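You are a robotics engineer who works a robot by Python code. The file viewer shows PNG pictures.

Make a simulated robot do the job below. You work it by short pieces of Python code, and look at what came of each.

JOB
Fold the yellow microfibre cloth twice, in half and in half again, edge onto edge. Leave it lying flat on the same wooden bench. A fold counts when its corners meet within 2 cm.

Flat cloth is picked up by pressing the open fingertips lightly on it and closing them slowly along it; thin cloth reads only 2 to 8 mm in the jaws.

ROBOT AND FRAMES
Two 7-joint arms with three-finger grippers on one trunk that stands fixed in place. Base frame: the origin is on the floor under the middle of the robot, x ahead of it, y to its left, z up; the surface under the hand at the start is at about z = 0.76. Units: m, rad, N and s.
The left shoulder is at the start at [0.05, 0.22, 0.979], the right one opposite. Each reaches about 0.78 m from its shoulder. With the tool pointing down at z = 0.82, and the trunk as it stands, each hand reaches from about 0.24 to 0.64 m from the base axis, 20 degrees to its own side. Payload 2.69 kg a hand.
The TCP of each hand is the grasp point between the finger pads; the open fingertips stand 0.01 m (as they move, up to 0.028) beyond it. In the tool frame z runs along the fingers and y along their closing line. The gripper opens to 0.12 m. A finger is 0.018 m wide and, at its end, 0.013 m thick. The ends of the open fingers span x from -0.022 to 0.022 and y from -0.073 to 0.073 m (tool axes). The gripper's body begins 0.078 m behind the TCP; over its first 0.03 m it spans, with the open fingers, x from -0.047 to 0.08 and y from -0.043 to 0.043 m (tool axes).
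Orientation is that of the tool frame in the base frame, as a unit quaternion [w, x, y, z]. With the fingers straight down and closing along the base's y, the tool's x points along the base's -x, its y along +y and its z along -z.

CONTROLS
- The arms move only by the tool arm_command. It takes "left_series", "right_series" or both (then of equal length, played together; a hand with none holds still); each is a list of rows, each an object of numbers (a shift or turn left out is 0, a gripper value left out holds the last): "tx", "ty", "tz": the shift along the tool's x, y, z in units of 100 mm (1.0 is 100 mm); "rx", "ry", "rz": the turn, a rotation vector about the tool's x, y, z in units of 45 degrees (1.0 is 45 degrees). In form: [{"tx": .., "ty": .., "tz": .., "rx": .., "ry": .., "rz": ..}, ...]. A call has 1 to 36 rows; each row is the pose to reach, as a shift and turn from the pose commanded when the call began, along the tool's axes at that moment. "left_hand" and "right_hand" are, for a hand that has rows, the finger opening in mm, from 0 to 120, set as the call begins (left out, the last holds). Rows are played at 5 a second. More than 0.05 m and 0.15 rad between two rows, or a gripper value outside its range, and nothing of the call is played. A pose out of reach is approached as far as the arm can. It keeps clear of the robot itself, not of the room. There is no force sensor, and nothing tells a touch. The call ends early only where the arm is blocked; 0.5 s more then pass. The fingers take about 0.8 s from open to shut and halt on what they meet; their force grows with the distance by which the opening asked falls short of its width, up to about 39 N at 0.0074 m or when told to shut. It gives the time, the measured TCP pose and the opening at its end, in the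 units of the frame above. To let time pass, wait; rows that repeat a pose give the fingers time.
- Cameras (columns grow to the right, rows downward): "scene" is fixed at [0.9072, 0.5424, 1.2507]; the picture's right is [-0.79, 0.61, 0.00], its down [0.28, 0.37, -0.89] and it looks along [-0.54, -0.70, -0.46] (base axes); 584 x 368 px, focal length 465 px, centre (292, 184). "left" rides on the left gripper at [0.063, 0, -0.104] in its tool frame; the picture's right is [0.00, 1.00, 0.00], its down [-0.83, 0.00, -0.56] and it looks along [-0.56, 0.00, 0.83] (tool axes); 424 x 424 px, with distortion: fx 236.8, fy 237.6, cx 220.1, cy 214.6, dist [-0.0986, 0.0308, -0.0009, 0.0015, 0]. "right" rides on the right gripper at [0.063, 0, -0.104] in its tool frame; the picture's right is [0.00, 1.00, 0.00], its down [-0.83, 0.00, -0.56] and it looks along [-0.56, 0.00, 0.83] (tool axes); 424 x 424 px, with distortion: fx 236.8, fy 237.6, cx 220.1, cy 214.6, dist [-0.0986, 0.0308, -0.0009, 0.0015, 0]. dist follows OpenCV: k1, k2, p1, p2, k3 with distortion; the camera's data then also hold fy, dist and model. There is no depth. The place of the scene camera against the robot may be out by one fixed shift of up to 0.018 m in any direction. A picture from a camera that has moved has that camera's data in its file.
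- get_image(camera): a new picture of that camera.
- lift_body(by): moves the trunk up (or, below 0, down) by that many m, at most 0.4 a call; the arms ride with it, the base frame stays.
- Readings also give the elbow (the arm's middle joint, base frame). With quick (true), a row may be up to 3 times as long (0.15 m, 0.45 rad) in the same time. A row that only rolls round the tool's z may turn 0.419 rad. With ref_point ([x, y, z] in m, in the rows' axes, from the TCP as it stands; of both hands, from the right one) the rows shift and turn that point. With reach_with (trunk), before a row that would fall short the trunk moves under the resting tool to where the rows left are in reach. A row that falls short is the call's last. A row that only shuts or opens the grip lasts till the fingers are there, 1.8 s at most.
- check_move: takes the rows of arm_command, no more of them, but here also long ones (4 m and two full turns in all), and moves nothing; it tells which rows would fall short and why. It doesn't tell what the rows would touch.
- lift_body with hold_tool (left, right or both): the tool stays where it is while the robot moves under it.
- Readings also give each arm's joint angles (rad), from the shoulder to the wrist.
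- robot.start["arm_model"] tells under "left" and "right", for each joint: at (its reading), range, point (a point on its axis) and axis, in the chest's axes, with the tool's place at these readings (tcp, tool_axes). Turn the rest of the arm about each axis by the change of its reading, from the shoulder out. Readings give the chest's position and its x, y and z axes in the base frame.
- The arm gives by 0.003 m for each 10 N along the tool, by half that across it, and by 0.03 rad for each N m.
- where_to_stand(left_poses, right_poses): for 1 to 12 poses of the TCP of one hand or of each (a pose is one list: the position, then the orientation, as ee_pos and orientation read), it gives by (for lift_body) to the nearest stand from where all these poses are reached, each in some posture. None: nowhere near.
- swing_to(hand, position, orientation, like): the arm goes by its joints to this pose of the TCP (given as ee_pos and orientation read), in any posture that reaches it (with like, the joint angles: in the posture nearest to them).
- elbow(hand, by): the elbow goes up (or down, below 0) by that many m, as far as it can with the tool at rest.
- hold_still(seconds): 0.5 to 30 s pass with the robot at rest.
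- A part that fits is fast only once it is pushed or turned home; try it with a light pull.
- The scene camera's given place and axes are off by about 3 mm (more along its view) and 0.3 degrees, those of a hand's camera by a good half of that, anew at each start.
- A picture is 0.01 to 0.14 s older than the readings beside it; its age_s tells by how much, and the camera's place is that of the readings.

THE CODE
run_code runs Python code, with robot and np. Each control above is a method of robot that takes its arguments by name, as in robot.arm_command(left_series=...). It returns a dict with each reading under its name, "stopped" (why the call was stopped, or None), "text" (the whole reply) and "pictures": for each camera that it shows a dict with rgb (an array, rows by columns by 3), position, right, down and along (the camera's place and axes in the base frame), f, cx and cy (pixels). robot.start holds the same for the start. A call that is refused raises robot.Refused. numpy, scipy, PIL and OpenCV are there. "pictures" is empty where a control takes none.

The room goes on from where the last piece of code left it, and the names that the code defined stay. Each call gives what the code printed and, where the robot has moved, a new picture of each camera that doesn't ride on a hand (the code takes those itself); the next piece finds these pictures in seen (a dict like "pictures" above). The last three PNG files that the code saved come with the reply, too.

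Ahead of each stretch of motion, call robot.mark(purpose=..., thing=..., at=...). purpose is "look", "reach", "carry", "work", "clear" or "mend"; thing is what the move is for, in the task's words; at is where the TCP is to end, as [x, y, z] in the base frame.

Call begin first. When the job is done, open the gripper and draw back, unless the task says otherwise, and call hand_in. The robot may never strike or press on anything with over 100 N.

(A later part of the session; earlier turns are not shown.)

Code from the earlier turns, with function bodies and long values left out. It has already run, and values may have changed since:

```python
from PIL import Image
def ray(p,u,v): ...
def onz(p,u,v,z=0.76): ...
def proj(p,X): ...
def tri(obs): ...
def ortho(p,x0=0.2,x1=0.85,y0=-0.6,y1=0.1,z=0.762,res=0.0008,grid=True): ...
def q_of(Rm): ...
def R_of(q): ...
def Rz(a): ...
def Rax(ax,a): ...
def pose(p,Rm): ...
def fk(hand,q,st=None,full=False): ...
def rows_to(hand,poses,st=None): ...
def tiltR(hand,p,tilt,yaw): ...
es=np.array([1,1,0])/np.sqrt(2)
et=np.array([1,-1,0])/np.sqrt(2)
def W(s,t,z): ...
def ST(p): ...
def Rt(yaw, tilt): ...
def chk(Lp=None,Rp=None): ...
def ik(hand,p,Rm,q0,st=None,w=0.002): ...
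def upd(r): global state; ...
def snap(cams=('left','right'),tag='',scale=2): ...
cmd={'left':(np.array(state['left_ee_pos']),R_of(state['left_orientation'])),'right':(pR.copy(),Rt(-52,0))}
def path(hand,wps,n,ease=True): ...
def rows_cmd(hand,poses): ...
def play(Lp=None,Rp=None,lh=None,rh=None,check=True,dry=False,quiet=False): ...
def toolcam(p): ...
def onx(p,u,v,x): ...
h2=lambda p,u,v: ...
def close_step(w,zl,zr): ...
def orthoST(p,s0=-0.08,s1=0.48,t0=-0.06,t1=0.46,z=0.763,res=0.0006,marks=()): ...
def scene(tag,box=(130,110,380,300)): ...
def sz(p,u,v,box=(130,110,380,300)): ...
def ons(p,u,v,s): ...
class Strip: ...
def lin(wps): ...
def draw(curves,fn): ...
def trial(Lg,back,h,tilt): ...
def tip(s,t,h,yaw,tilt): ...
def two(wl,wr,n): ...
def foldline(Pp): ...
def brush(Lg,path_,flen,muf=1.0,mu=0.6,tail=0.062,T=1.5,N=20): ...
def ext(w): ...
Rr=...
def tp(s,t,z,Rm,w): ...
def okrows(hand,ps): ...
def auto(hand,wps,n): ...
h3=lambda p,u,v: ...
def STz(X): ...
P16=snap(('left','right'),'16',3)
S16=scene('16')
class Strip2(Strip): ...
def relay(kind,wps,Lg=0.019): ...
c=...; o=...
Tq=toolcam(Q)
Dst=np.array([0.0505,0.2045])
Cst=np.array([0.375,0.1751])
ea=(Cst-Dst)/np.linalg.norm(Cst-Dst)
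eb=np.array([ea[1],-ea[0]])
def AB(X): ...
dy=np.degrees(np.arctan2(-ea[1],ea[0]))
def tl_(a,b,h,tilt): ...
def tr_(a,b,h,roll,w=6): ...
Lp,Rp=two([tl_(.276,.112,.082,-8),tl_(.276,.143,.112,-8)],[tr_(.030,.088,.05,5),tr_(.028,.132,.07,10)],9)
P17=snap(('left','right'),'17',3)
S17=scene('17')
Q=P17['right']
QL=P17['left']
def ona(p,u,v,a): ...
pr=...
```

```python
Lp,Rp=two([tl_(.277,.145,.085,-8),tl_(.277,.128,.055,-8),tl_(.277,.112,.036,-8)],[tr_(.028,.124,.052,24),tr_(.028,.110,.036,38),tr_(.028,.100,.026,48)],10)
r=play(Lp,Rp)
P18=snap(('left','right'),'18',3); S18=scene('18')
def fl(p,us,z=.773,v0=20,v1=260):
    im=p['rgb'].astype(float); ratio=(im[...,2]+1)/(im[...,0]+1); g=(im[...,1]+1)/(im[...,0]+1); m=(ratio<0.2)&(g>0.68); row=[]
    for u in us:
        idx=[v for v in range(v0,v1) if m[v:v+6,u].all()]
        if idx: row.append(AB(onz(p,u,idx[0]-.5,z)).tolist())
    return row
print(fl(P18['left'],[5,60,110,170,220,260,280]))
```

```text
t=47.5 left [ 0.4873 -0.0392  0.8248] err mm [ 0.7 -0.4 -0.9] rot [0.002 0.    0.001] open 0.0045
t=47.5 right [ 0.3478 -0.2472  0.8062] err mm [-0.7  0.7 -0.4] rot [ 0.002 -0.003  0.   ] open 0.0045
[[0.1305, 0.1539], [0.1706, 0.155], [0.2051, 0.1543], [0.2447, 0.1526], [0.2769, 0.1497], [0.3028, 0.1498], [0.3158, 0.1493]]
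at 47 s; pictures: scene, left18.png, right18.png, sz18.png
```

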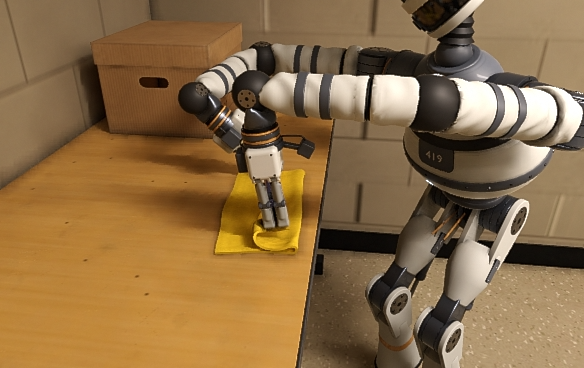

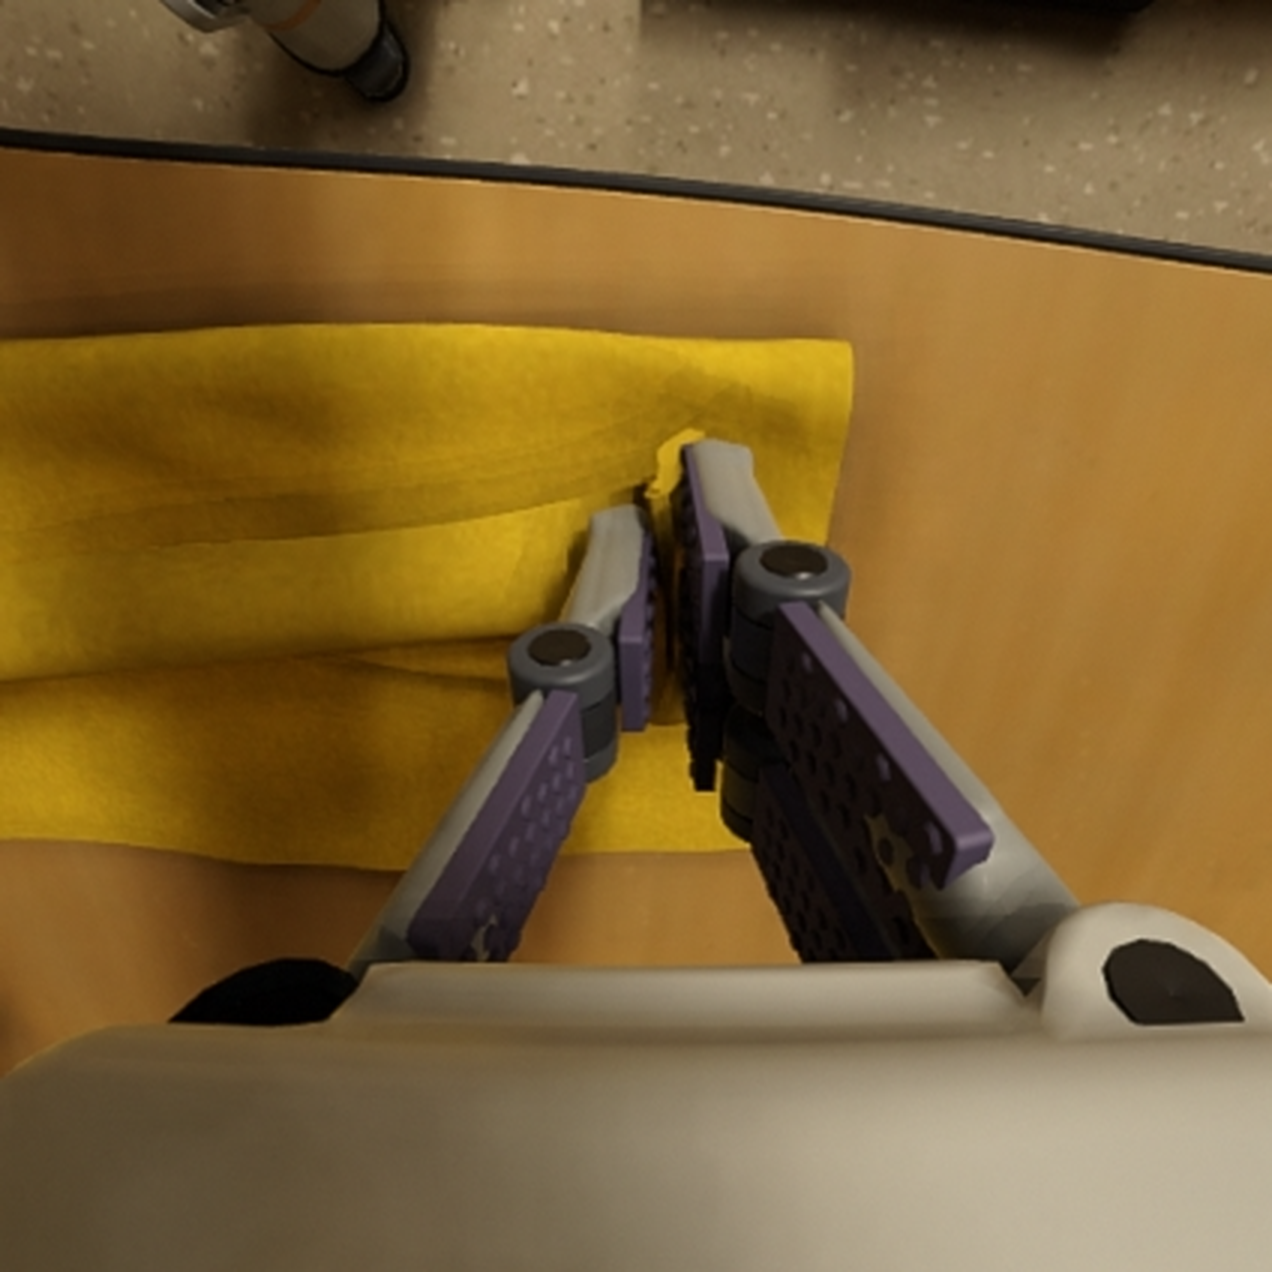

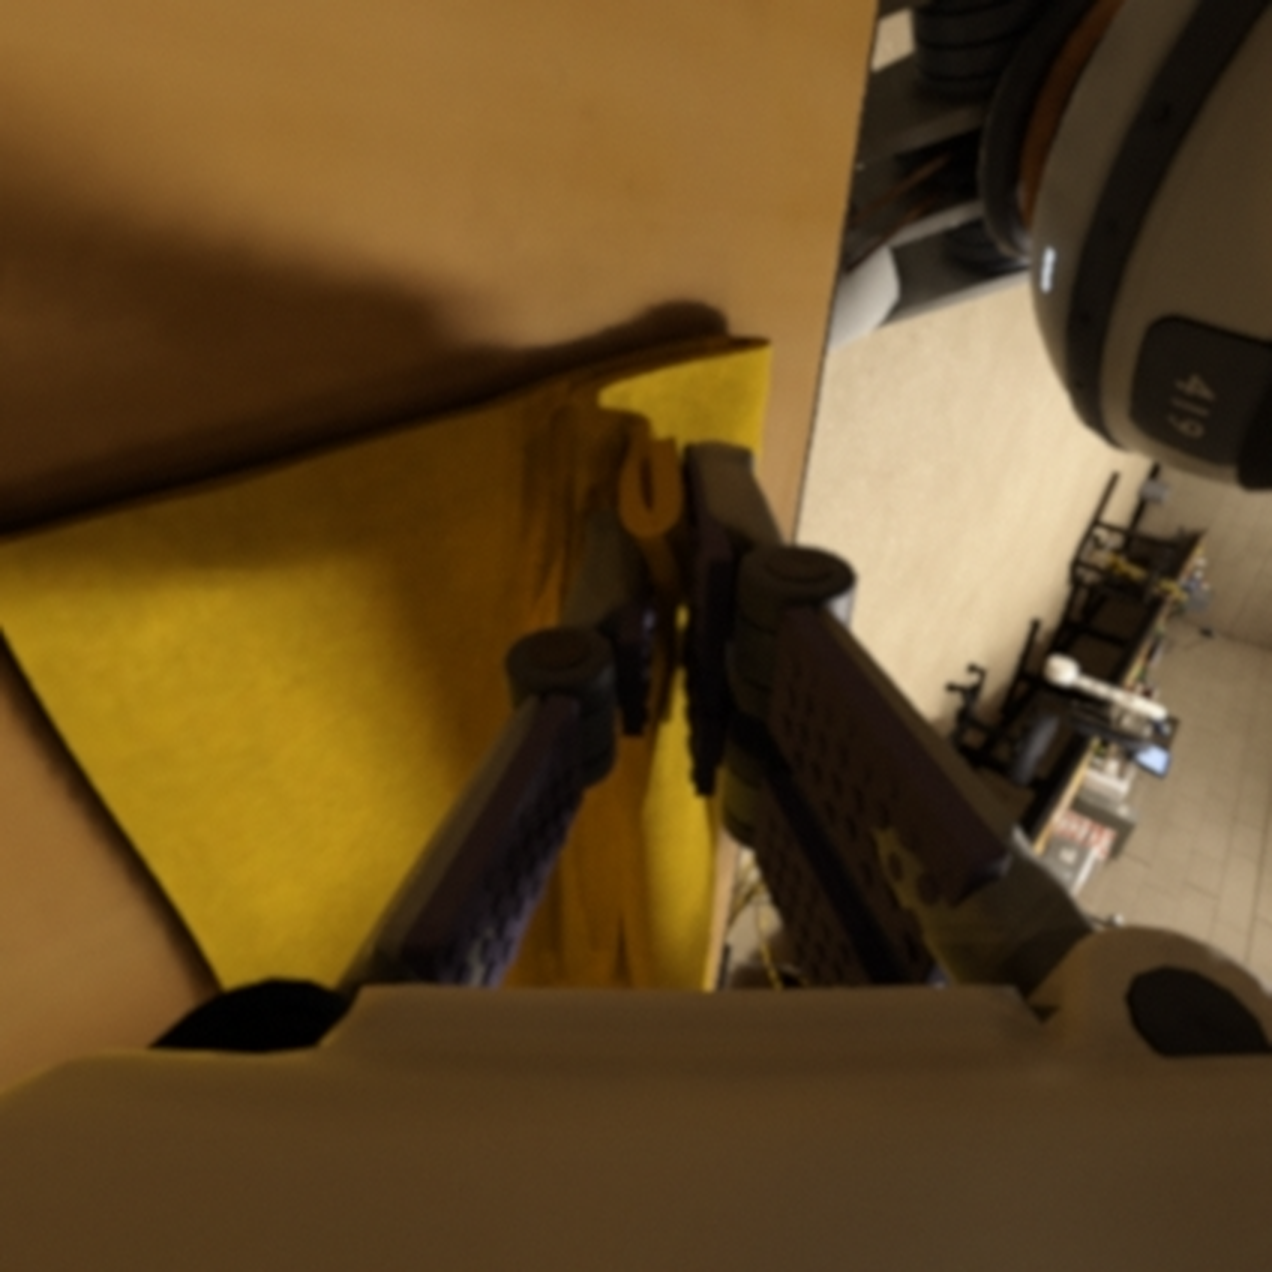

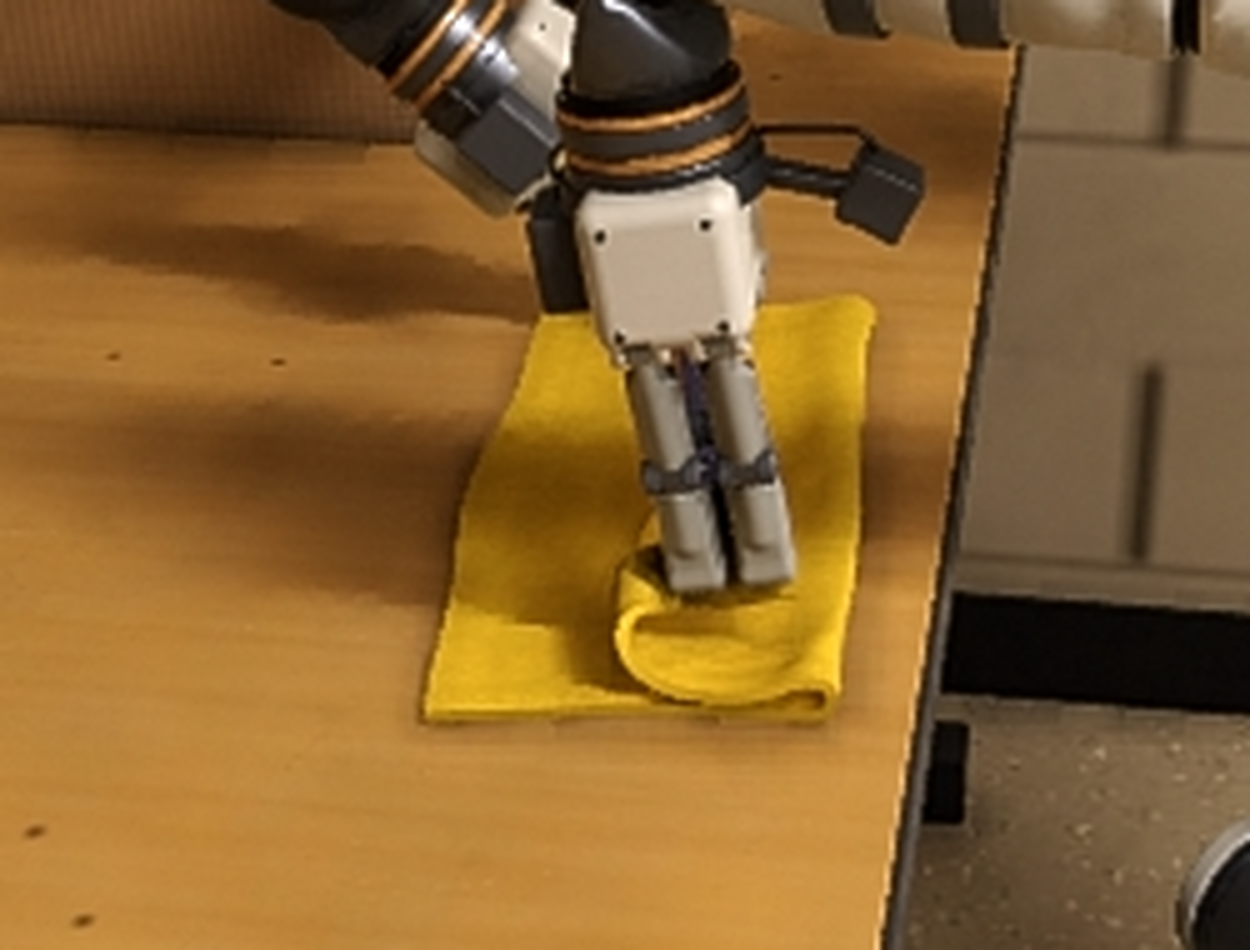

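```python
Q=P18['right']
X,e=tri([h3(Q,771,345),sz(S18,872,305)]); print('fold R tri',AB(X),X[2],e)
print('fold R',AB(onz(*h3(Q,771,345),.778)),AB(onz(*h3(Q,735,338),.767)),'scene',AB(onz(*sz(S18,877,318),.772)))
print('earlier, same measure in scene',AB(onz(*sz(S16,859,312),.772)),'right cam',AB(onz(*h3(P16['right'],1150,338),.774)))
print('far',[AB(onz(*h3(P18['left'],u,v),.765)) for u,v in [(5,840),(130,845),(330,868),(600,853),(745,850)]])
print('initial sides',np.linalg.norm(np.array([0.5529,-0.0097])-[0.7491,-0.2645]),np.linalg.norm(np.array([0.299,-0.2113])-[0.4955,-0.469]))
```

```text
fold R tri [-0.0009  0.1546] 0.7699923694205653 [0.0033, 0.0033]
fold R [-0.0039  0.1481] [-0.0039  0.1489] scene [0.0231 0.1553]
earlier, same measure in scene [0.0171 0.1468] right cam [-0.0031  0.1481]
far [array([0.0542, 0.0012]), array([0.0996, 0.0005]), array([ 0.1677, -0.0069]), array([0.2572, 0.0012]), array([0.3028, 0.0023])]
initial sides 0.32158588277472633 0.3240702701575694
at 47 s; pictures: none, as the robot has not moved
```

```python
Lp,Rp=two([tl_(.277,.135,.08,-8),tl_(.277,.172,.102,-8),tl_(.277,.180,.088,-8),tl_(.277,.170,.068,-8)],[tr_(.028,.118,.05,38),tr_(.028,.14,.064,28),tr_(.028,.142,.058,28),tr_(.028,.132,.046,32)],12)
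r=play(Lp,Rp)
P19=snap(('left','right'),'19',3); S19=scene('19')
print(fl(P19['left'],[5,60,110,170,220,260,270],z=.776))
```

```text
t=50.3 left [ 0.4428 -0.0011  0.8577] err mm [ 0.8  0.6 -0. ] rot [ 0.004 -0.     0.001] open 0.0045
t=50.3 right [ 0.3195 -0.2241  0.8318] err mm [-0.1 -0.3  0.5] rot [-0.004 -0.001 -0.002] open 0.0045
[[0.0814, 0.1575], [0.1356, 0.1575], [0.1824, 0.1586], [0.2352, 0.1588], [0.2777, 0.1794]]
at 50 s; pictures: scene, left19.png, right19.png, sz19.png
```

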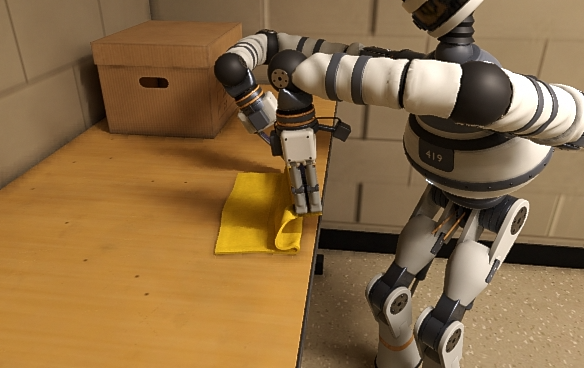

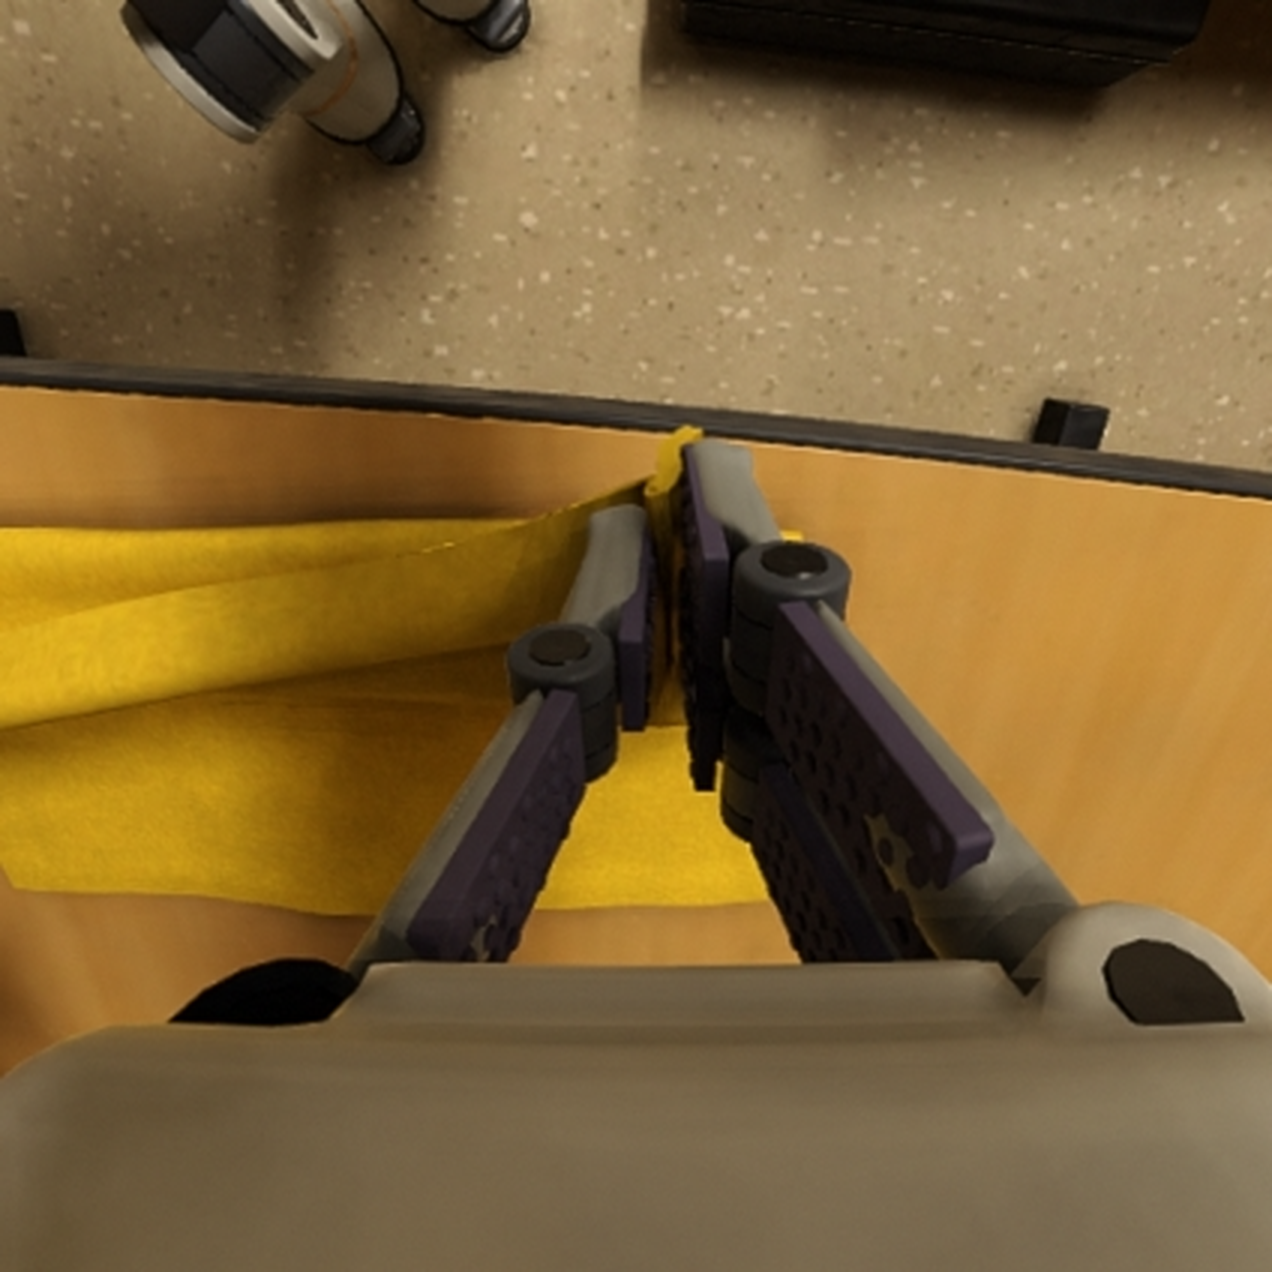

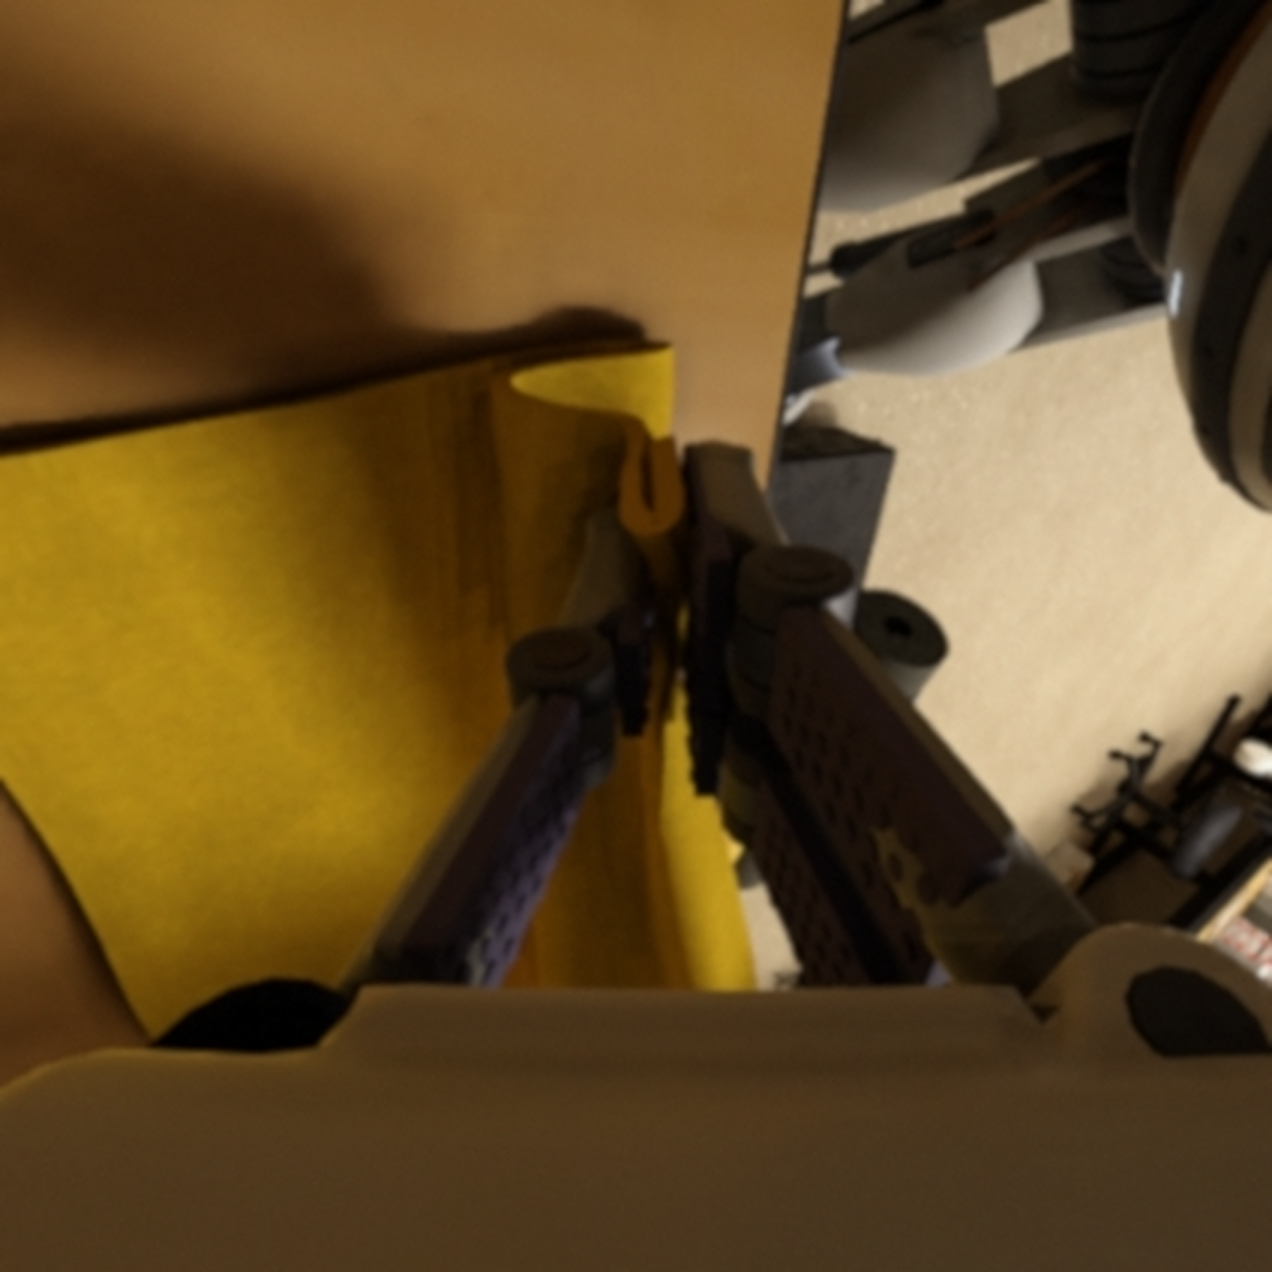

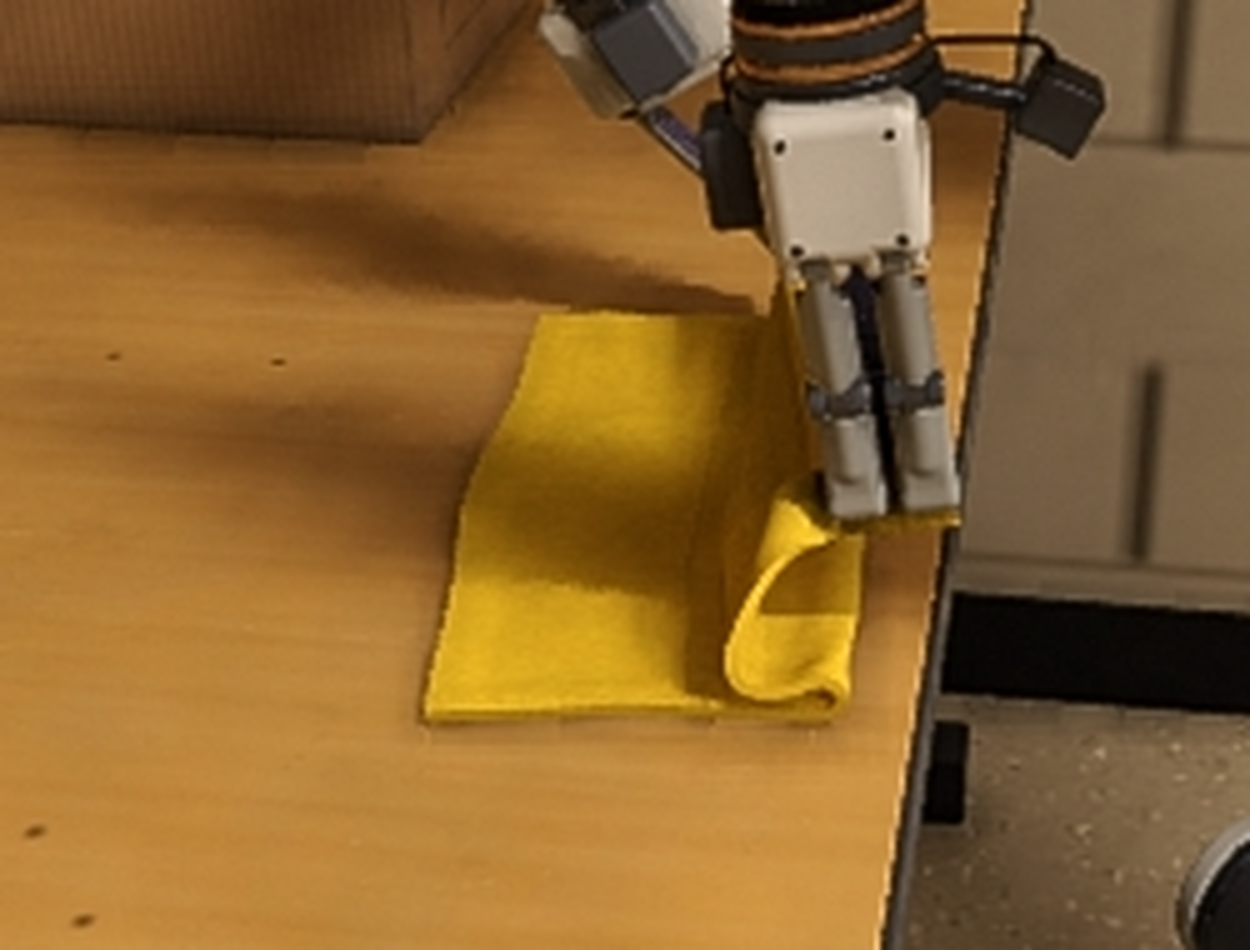

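```python
robot.mark(purpose='work',thing='lay the near edge onto the far edge of the yellow cloth',at=tl_(.277,.105,.028,-8)[0].tolist())
Lp,Rp=two([tl_(.277,.135,.046,-9),tl_(.277,.105,.028,-9)],[tr_(.027,.105,.032,48),tr_(.027,.084,.021,60)],9)
r=play(Lp,Rp)
P20=snap(('left','right'),'20',3); S20=scene('20')
print(fl(P20['left'],[5,60,110,170,220,260,280]))
```

```text
t=52.6 left [ 0.4934 -0.043   0.8171] err mm [ 1.1  0.6 -0.6] rot [-0.    -0.004  0.003] open 0.0045
t=52.6 right [ 0.3626 -0.2617  0.7978] err mm [-0.  -0.7  0.6] rot [ 0.001  0.001 -0.001] open 0.0045
[[0.1406, 0.1542], [0.1778, 0.1545], [0.2104, 0.1548], [0.2476, 0.1536], [0.2779, 0.1514], [0.3022, 0.1502], [0.3143, 0.1509]]
at 53 s; pictures: scene, left20.png, right20.png, sz20.png
```

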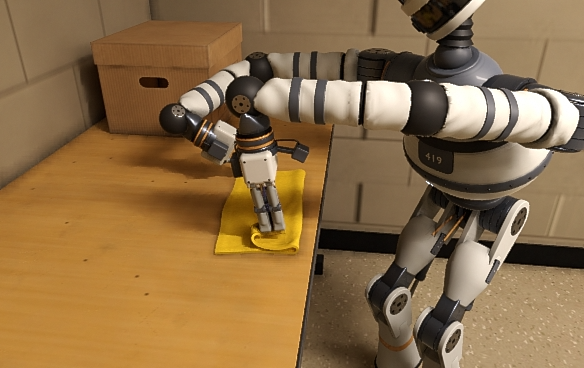

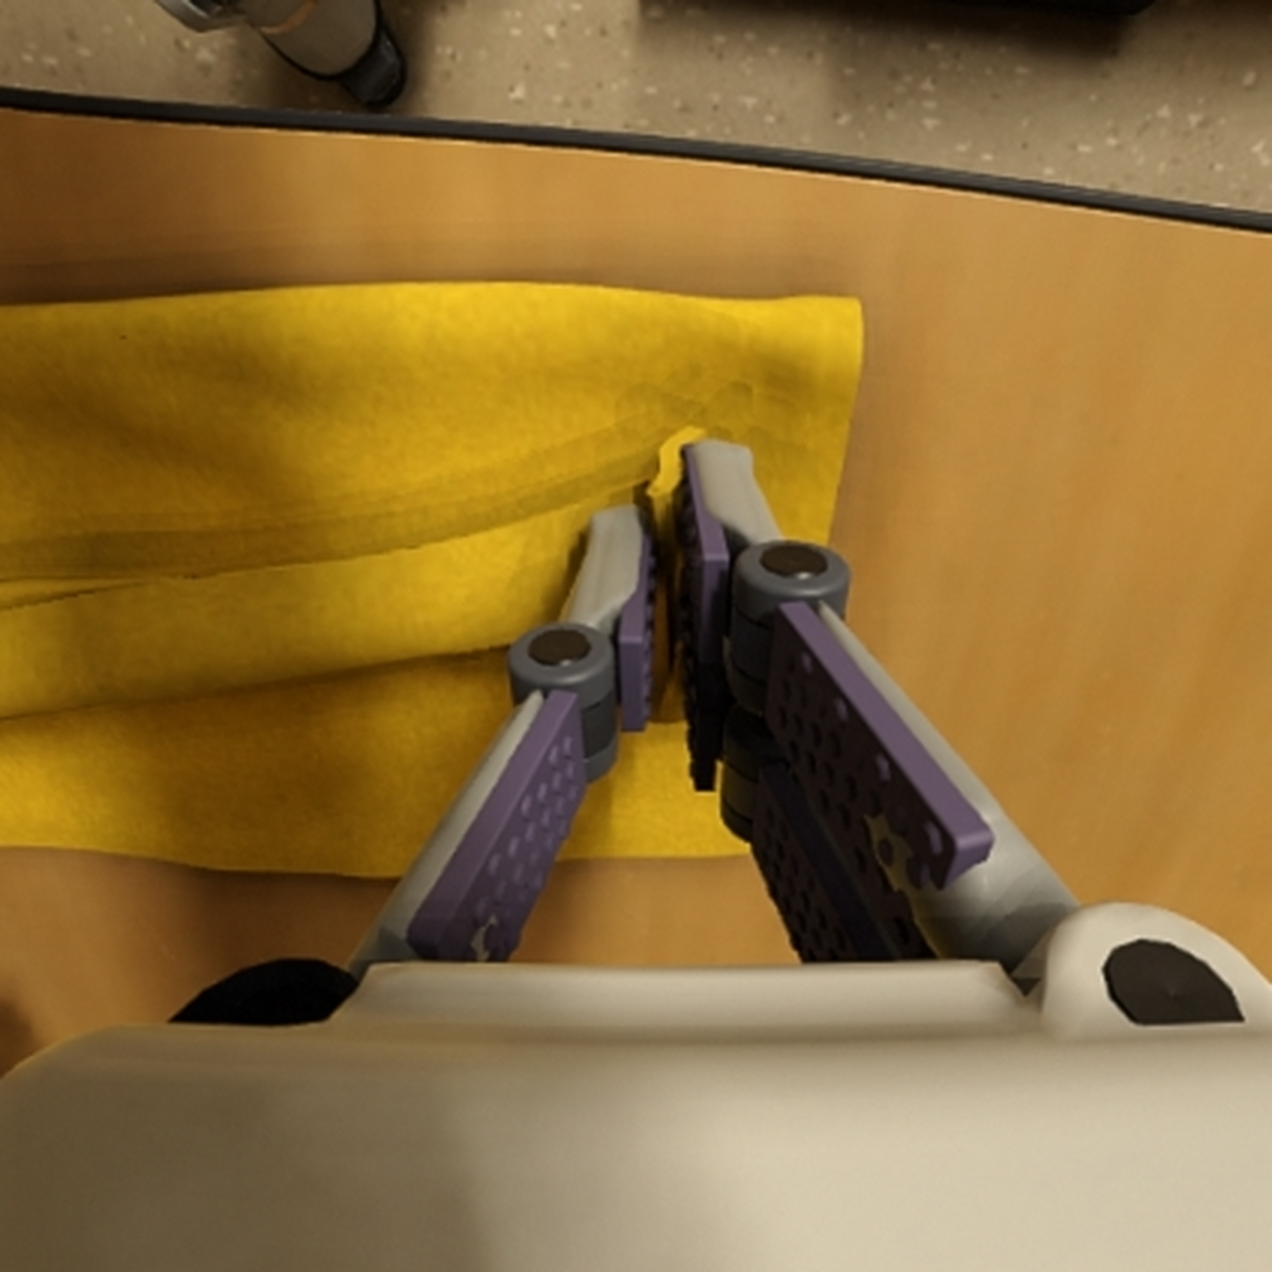

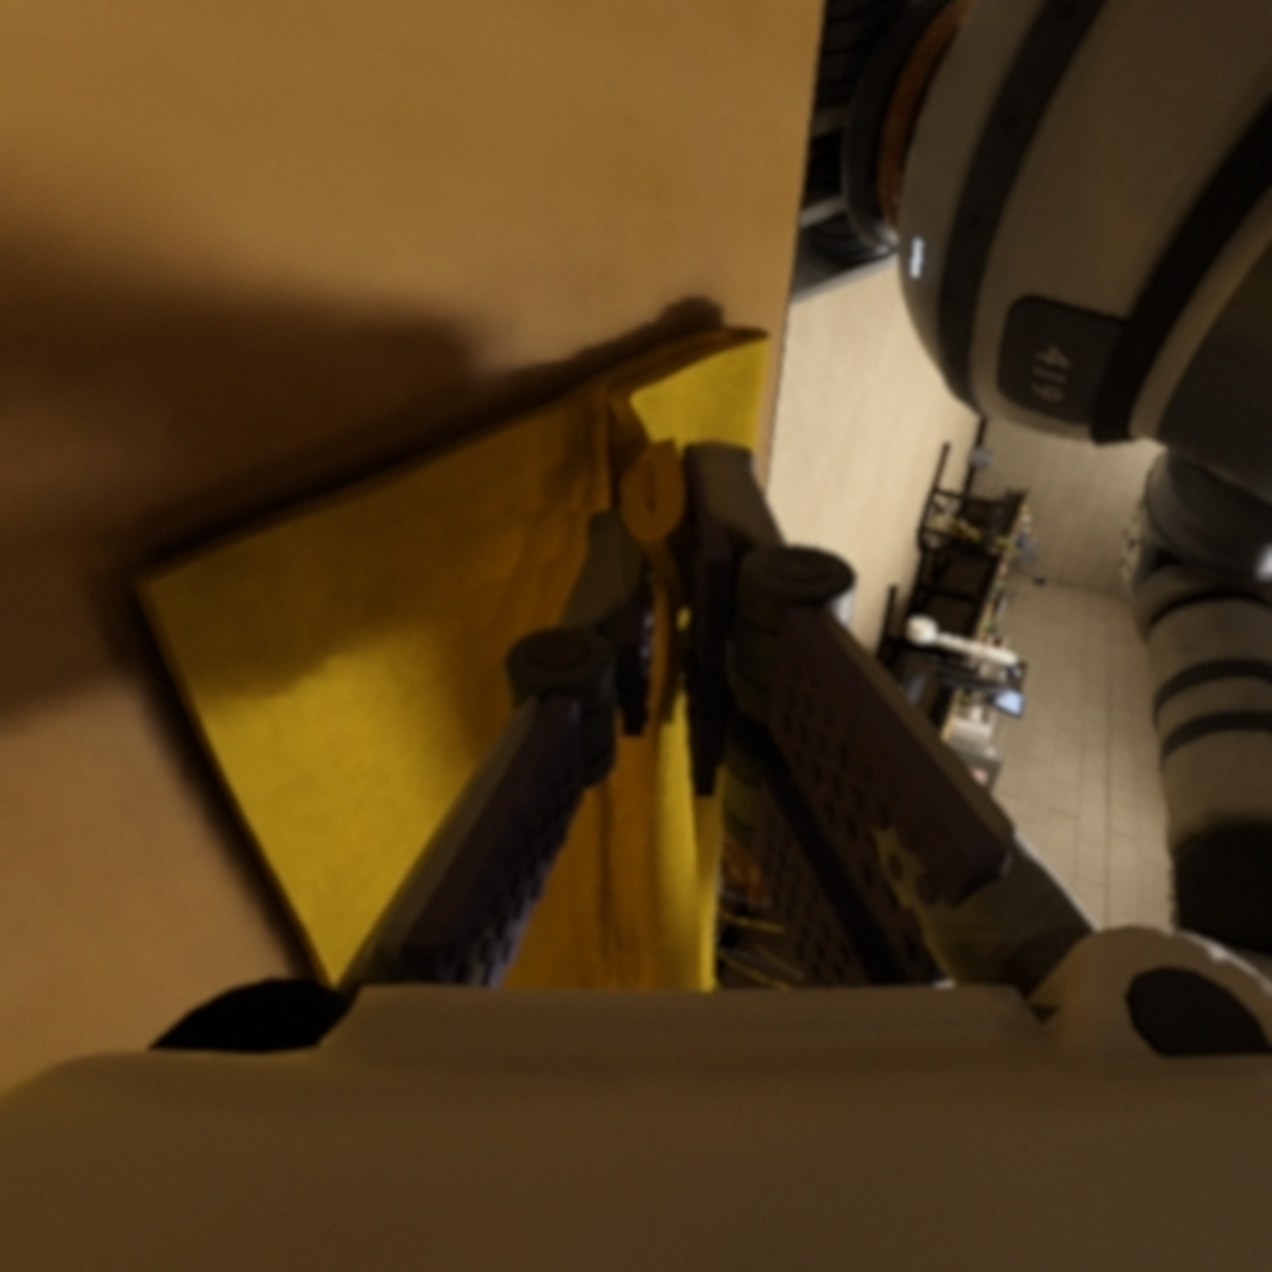

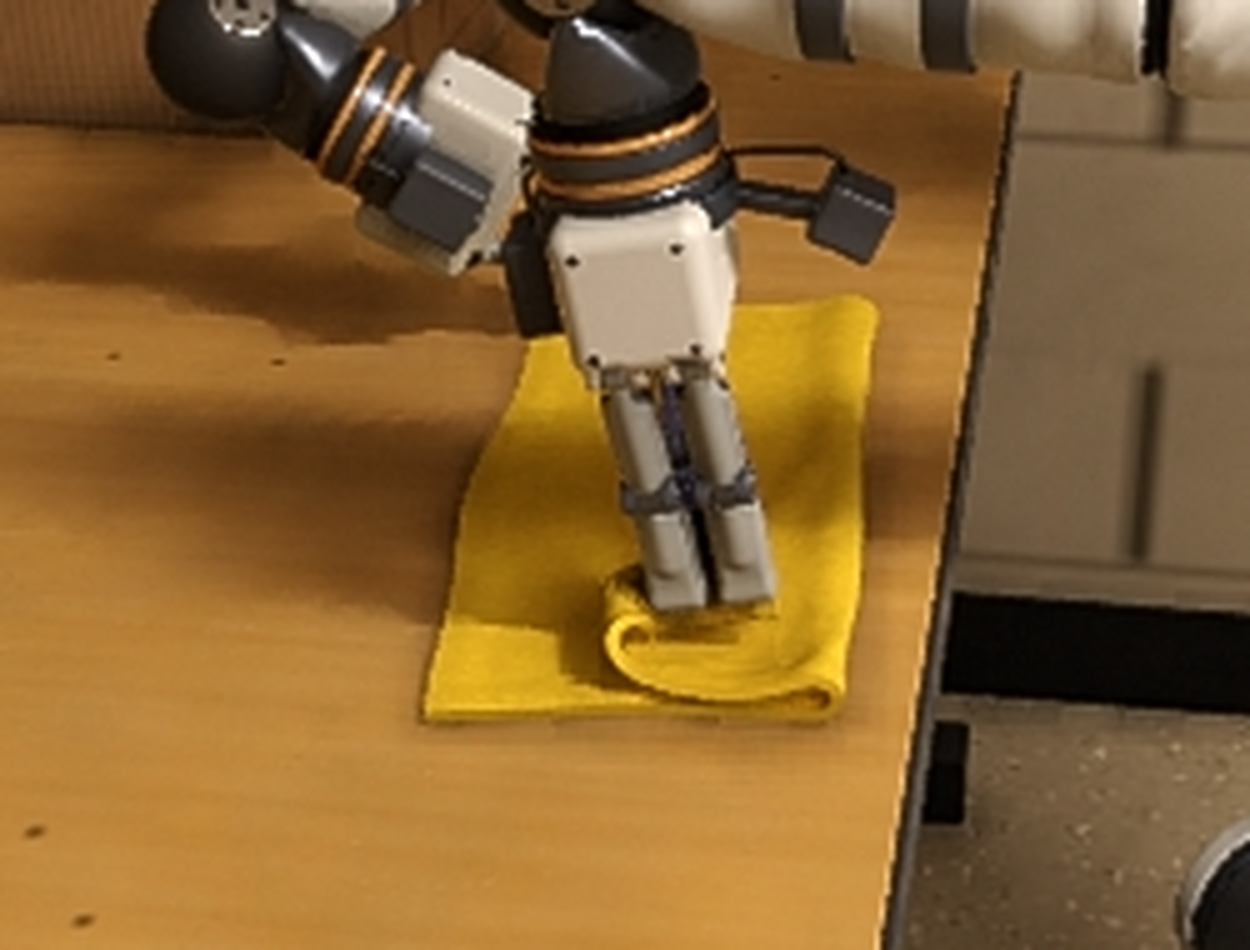

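```python
robot.mark(purpose='clear',thing='let go of the right corner of the yellow cloth',at=tr_(.027,.0,.08,50,90)[0].tolist())
Rm=cmd['right'][1]; tip0=cmd['right'][0]+ext(6)*Rm[:,2]
def opened(w): return (tip0+Rm[:,1]*(w-5)/2000-ext(w)*Rm[:,2],Rm)
print(Rm[:,1])
r=play([tl_(.277,.101,.028,-8),tl_(.277,.097,.028,-8)],[opened(14),opened(24)],rh=24)
r=play(None,[opened(36),opened(60),opened(80),opened(90)],rh=90)
P21=snap(('left','right'),'21',3); S21=scene('21')
```

```text
[-0.384   0.3202  0.866 ]
t=53.6 left [ 0.498  -0.0488  0.8173] err mm [-0.1 -0.4 -0.4] rot [-0.006 -0.003  0.   ] open 0.0045
t=53.6 right [ 0.3592 -0.2591  0.806 ] err mm [-0.7 -0.4 -0.1] rot [ 0.001  0.001 -0.001] open 0.0237
t=55.2 right [ 0.3428 -0.2448  0.8327] err mm [ 0.3 -0.6  1.6] rot [0.    0.002 0.001] open 0.0899
at 55 s; pictures: scene, left21.png, right21.png, sz21.png
```

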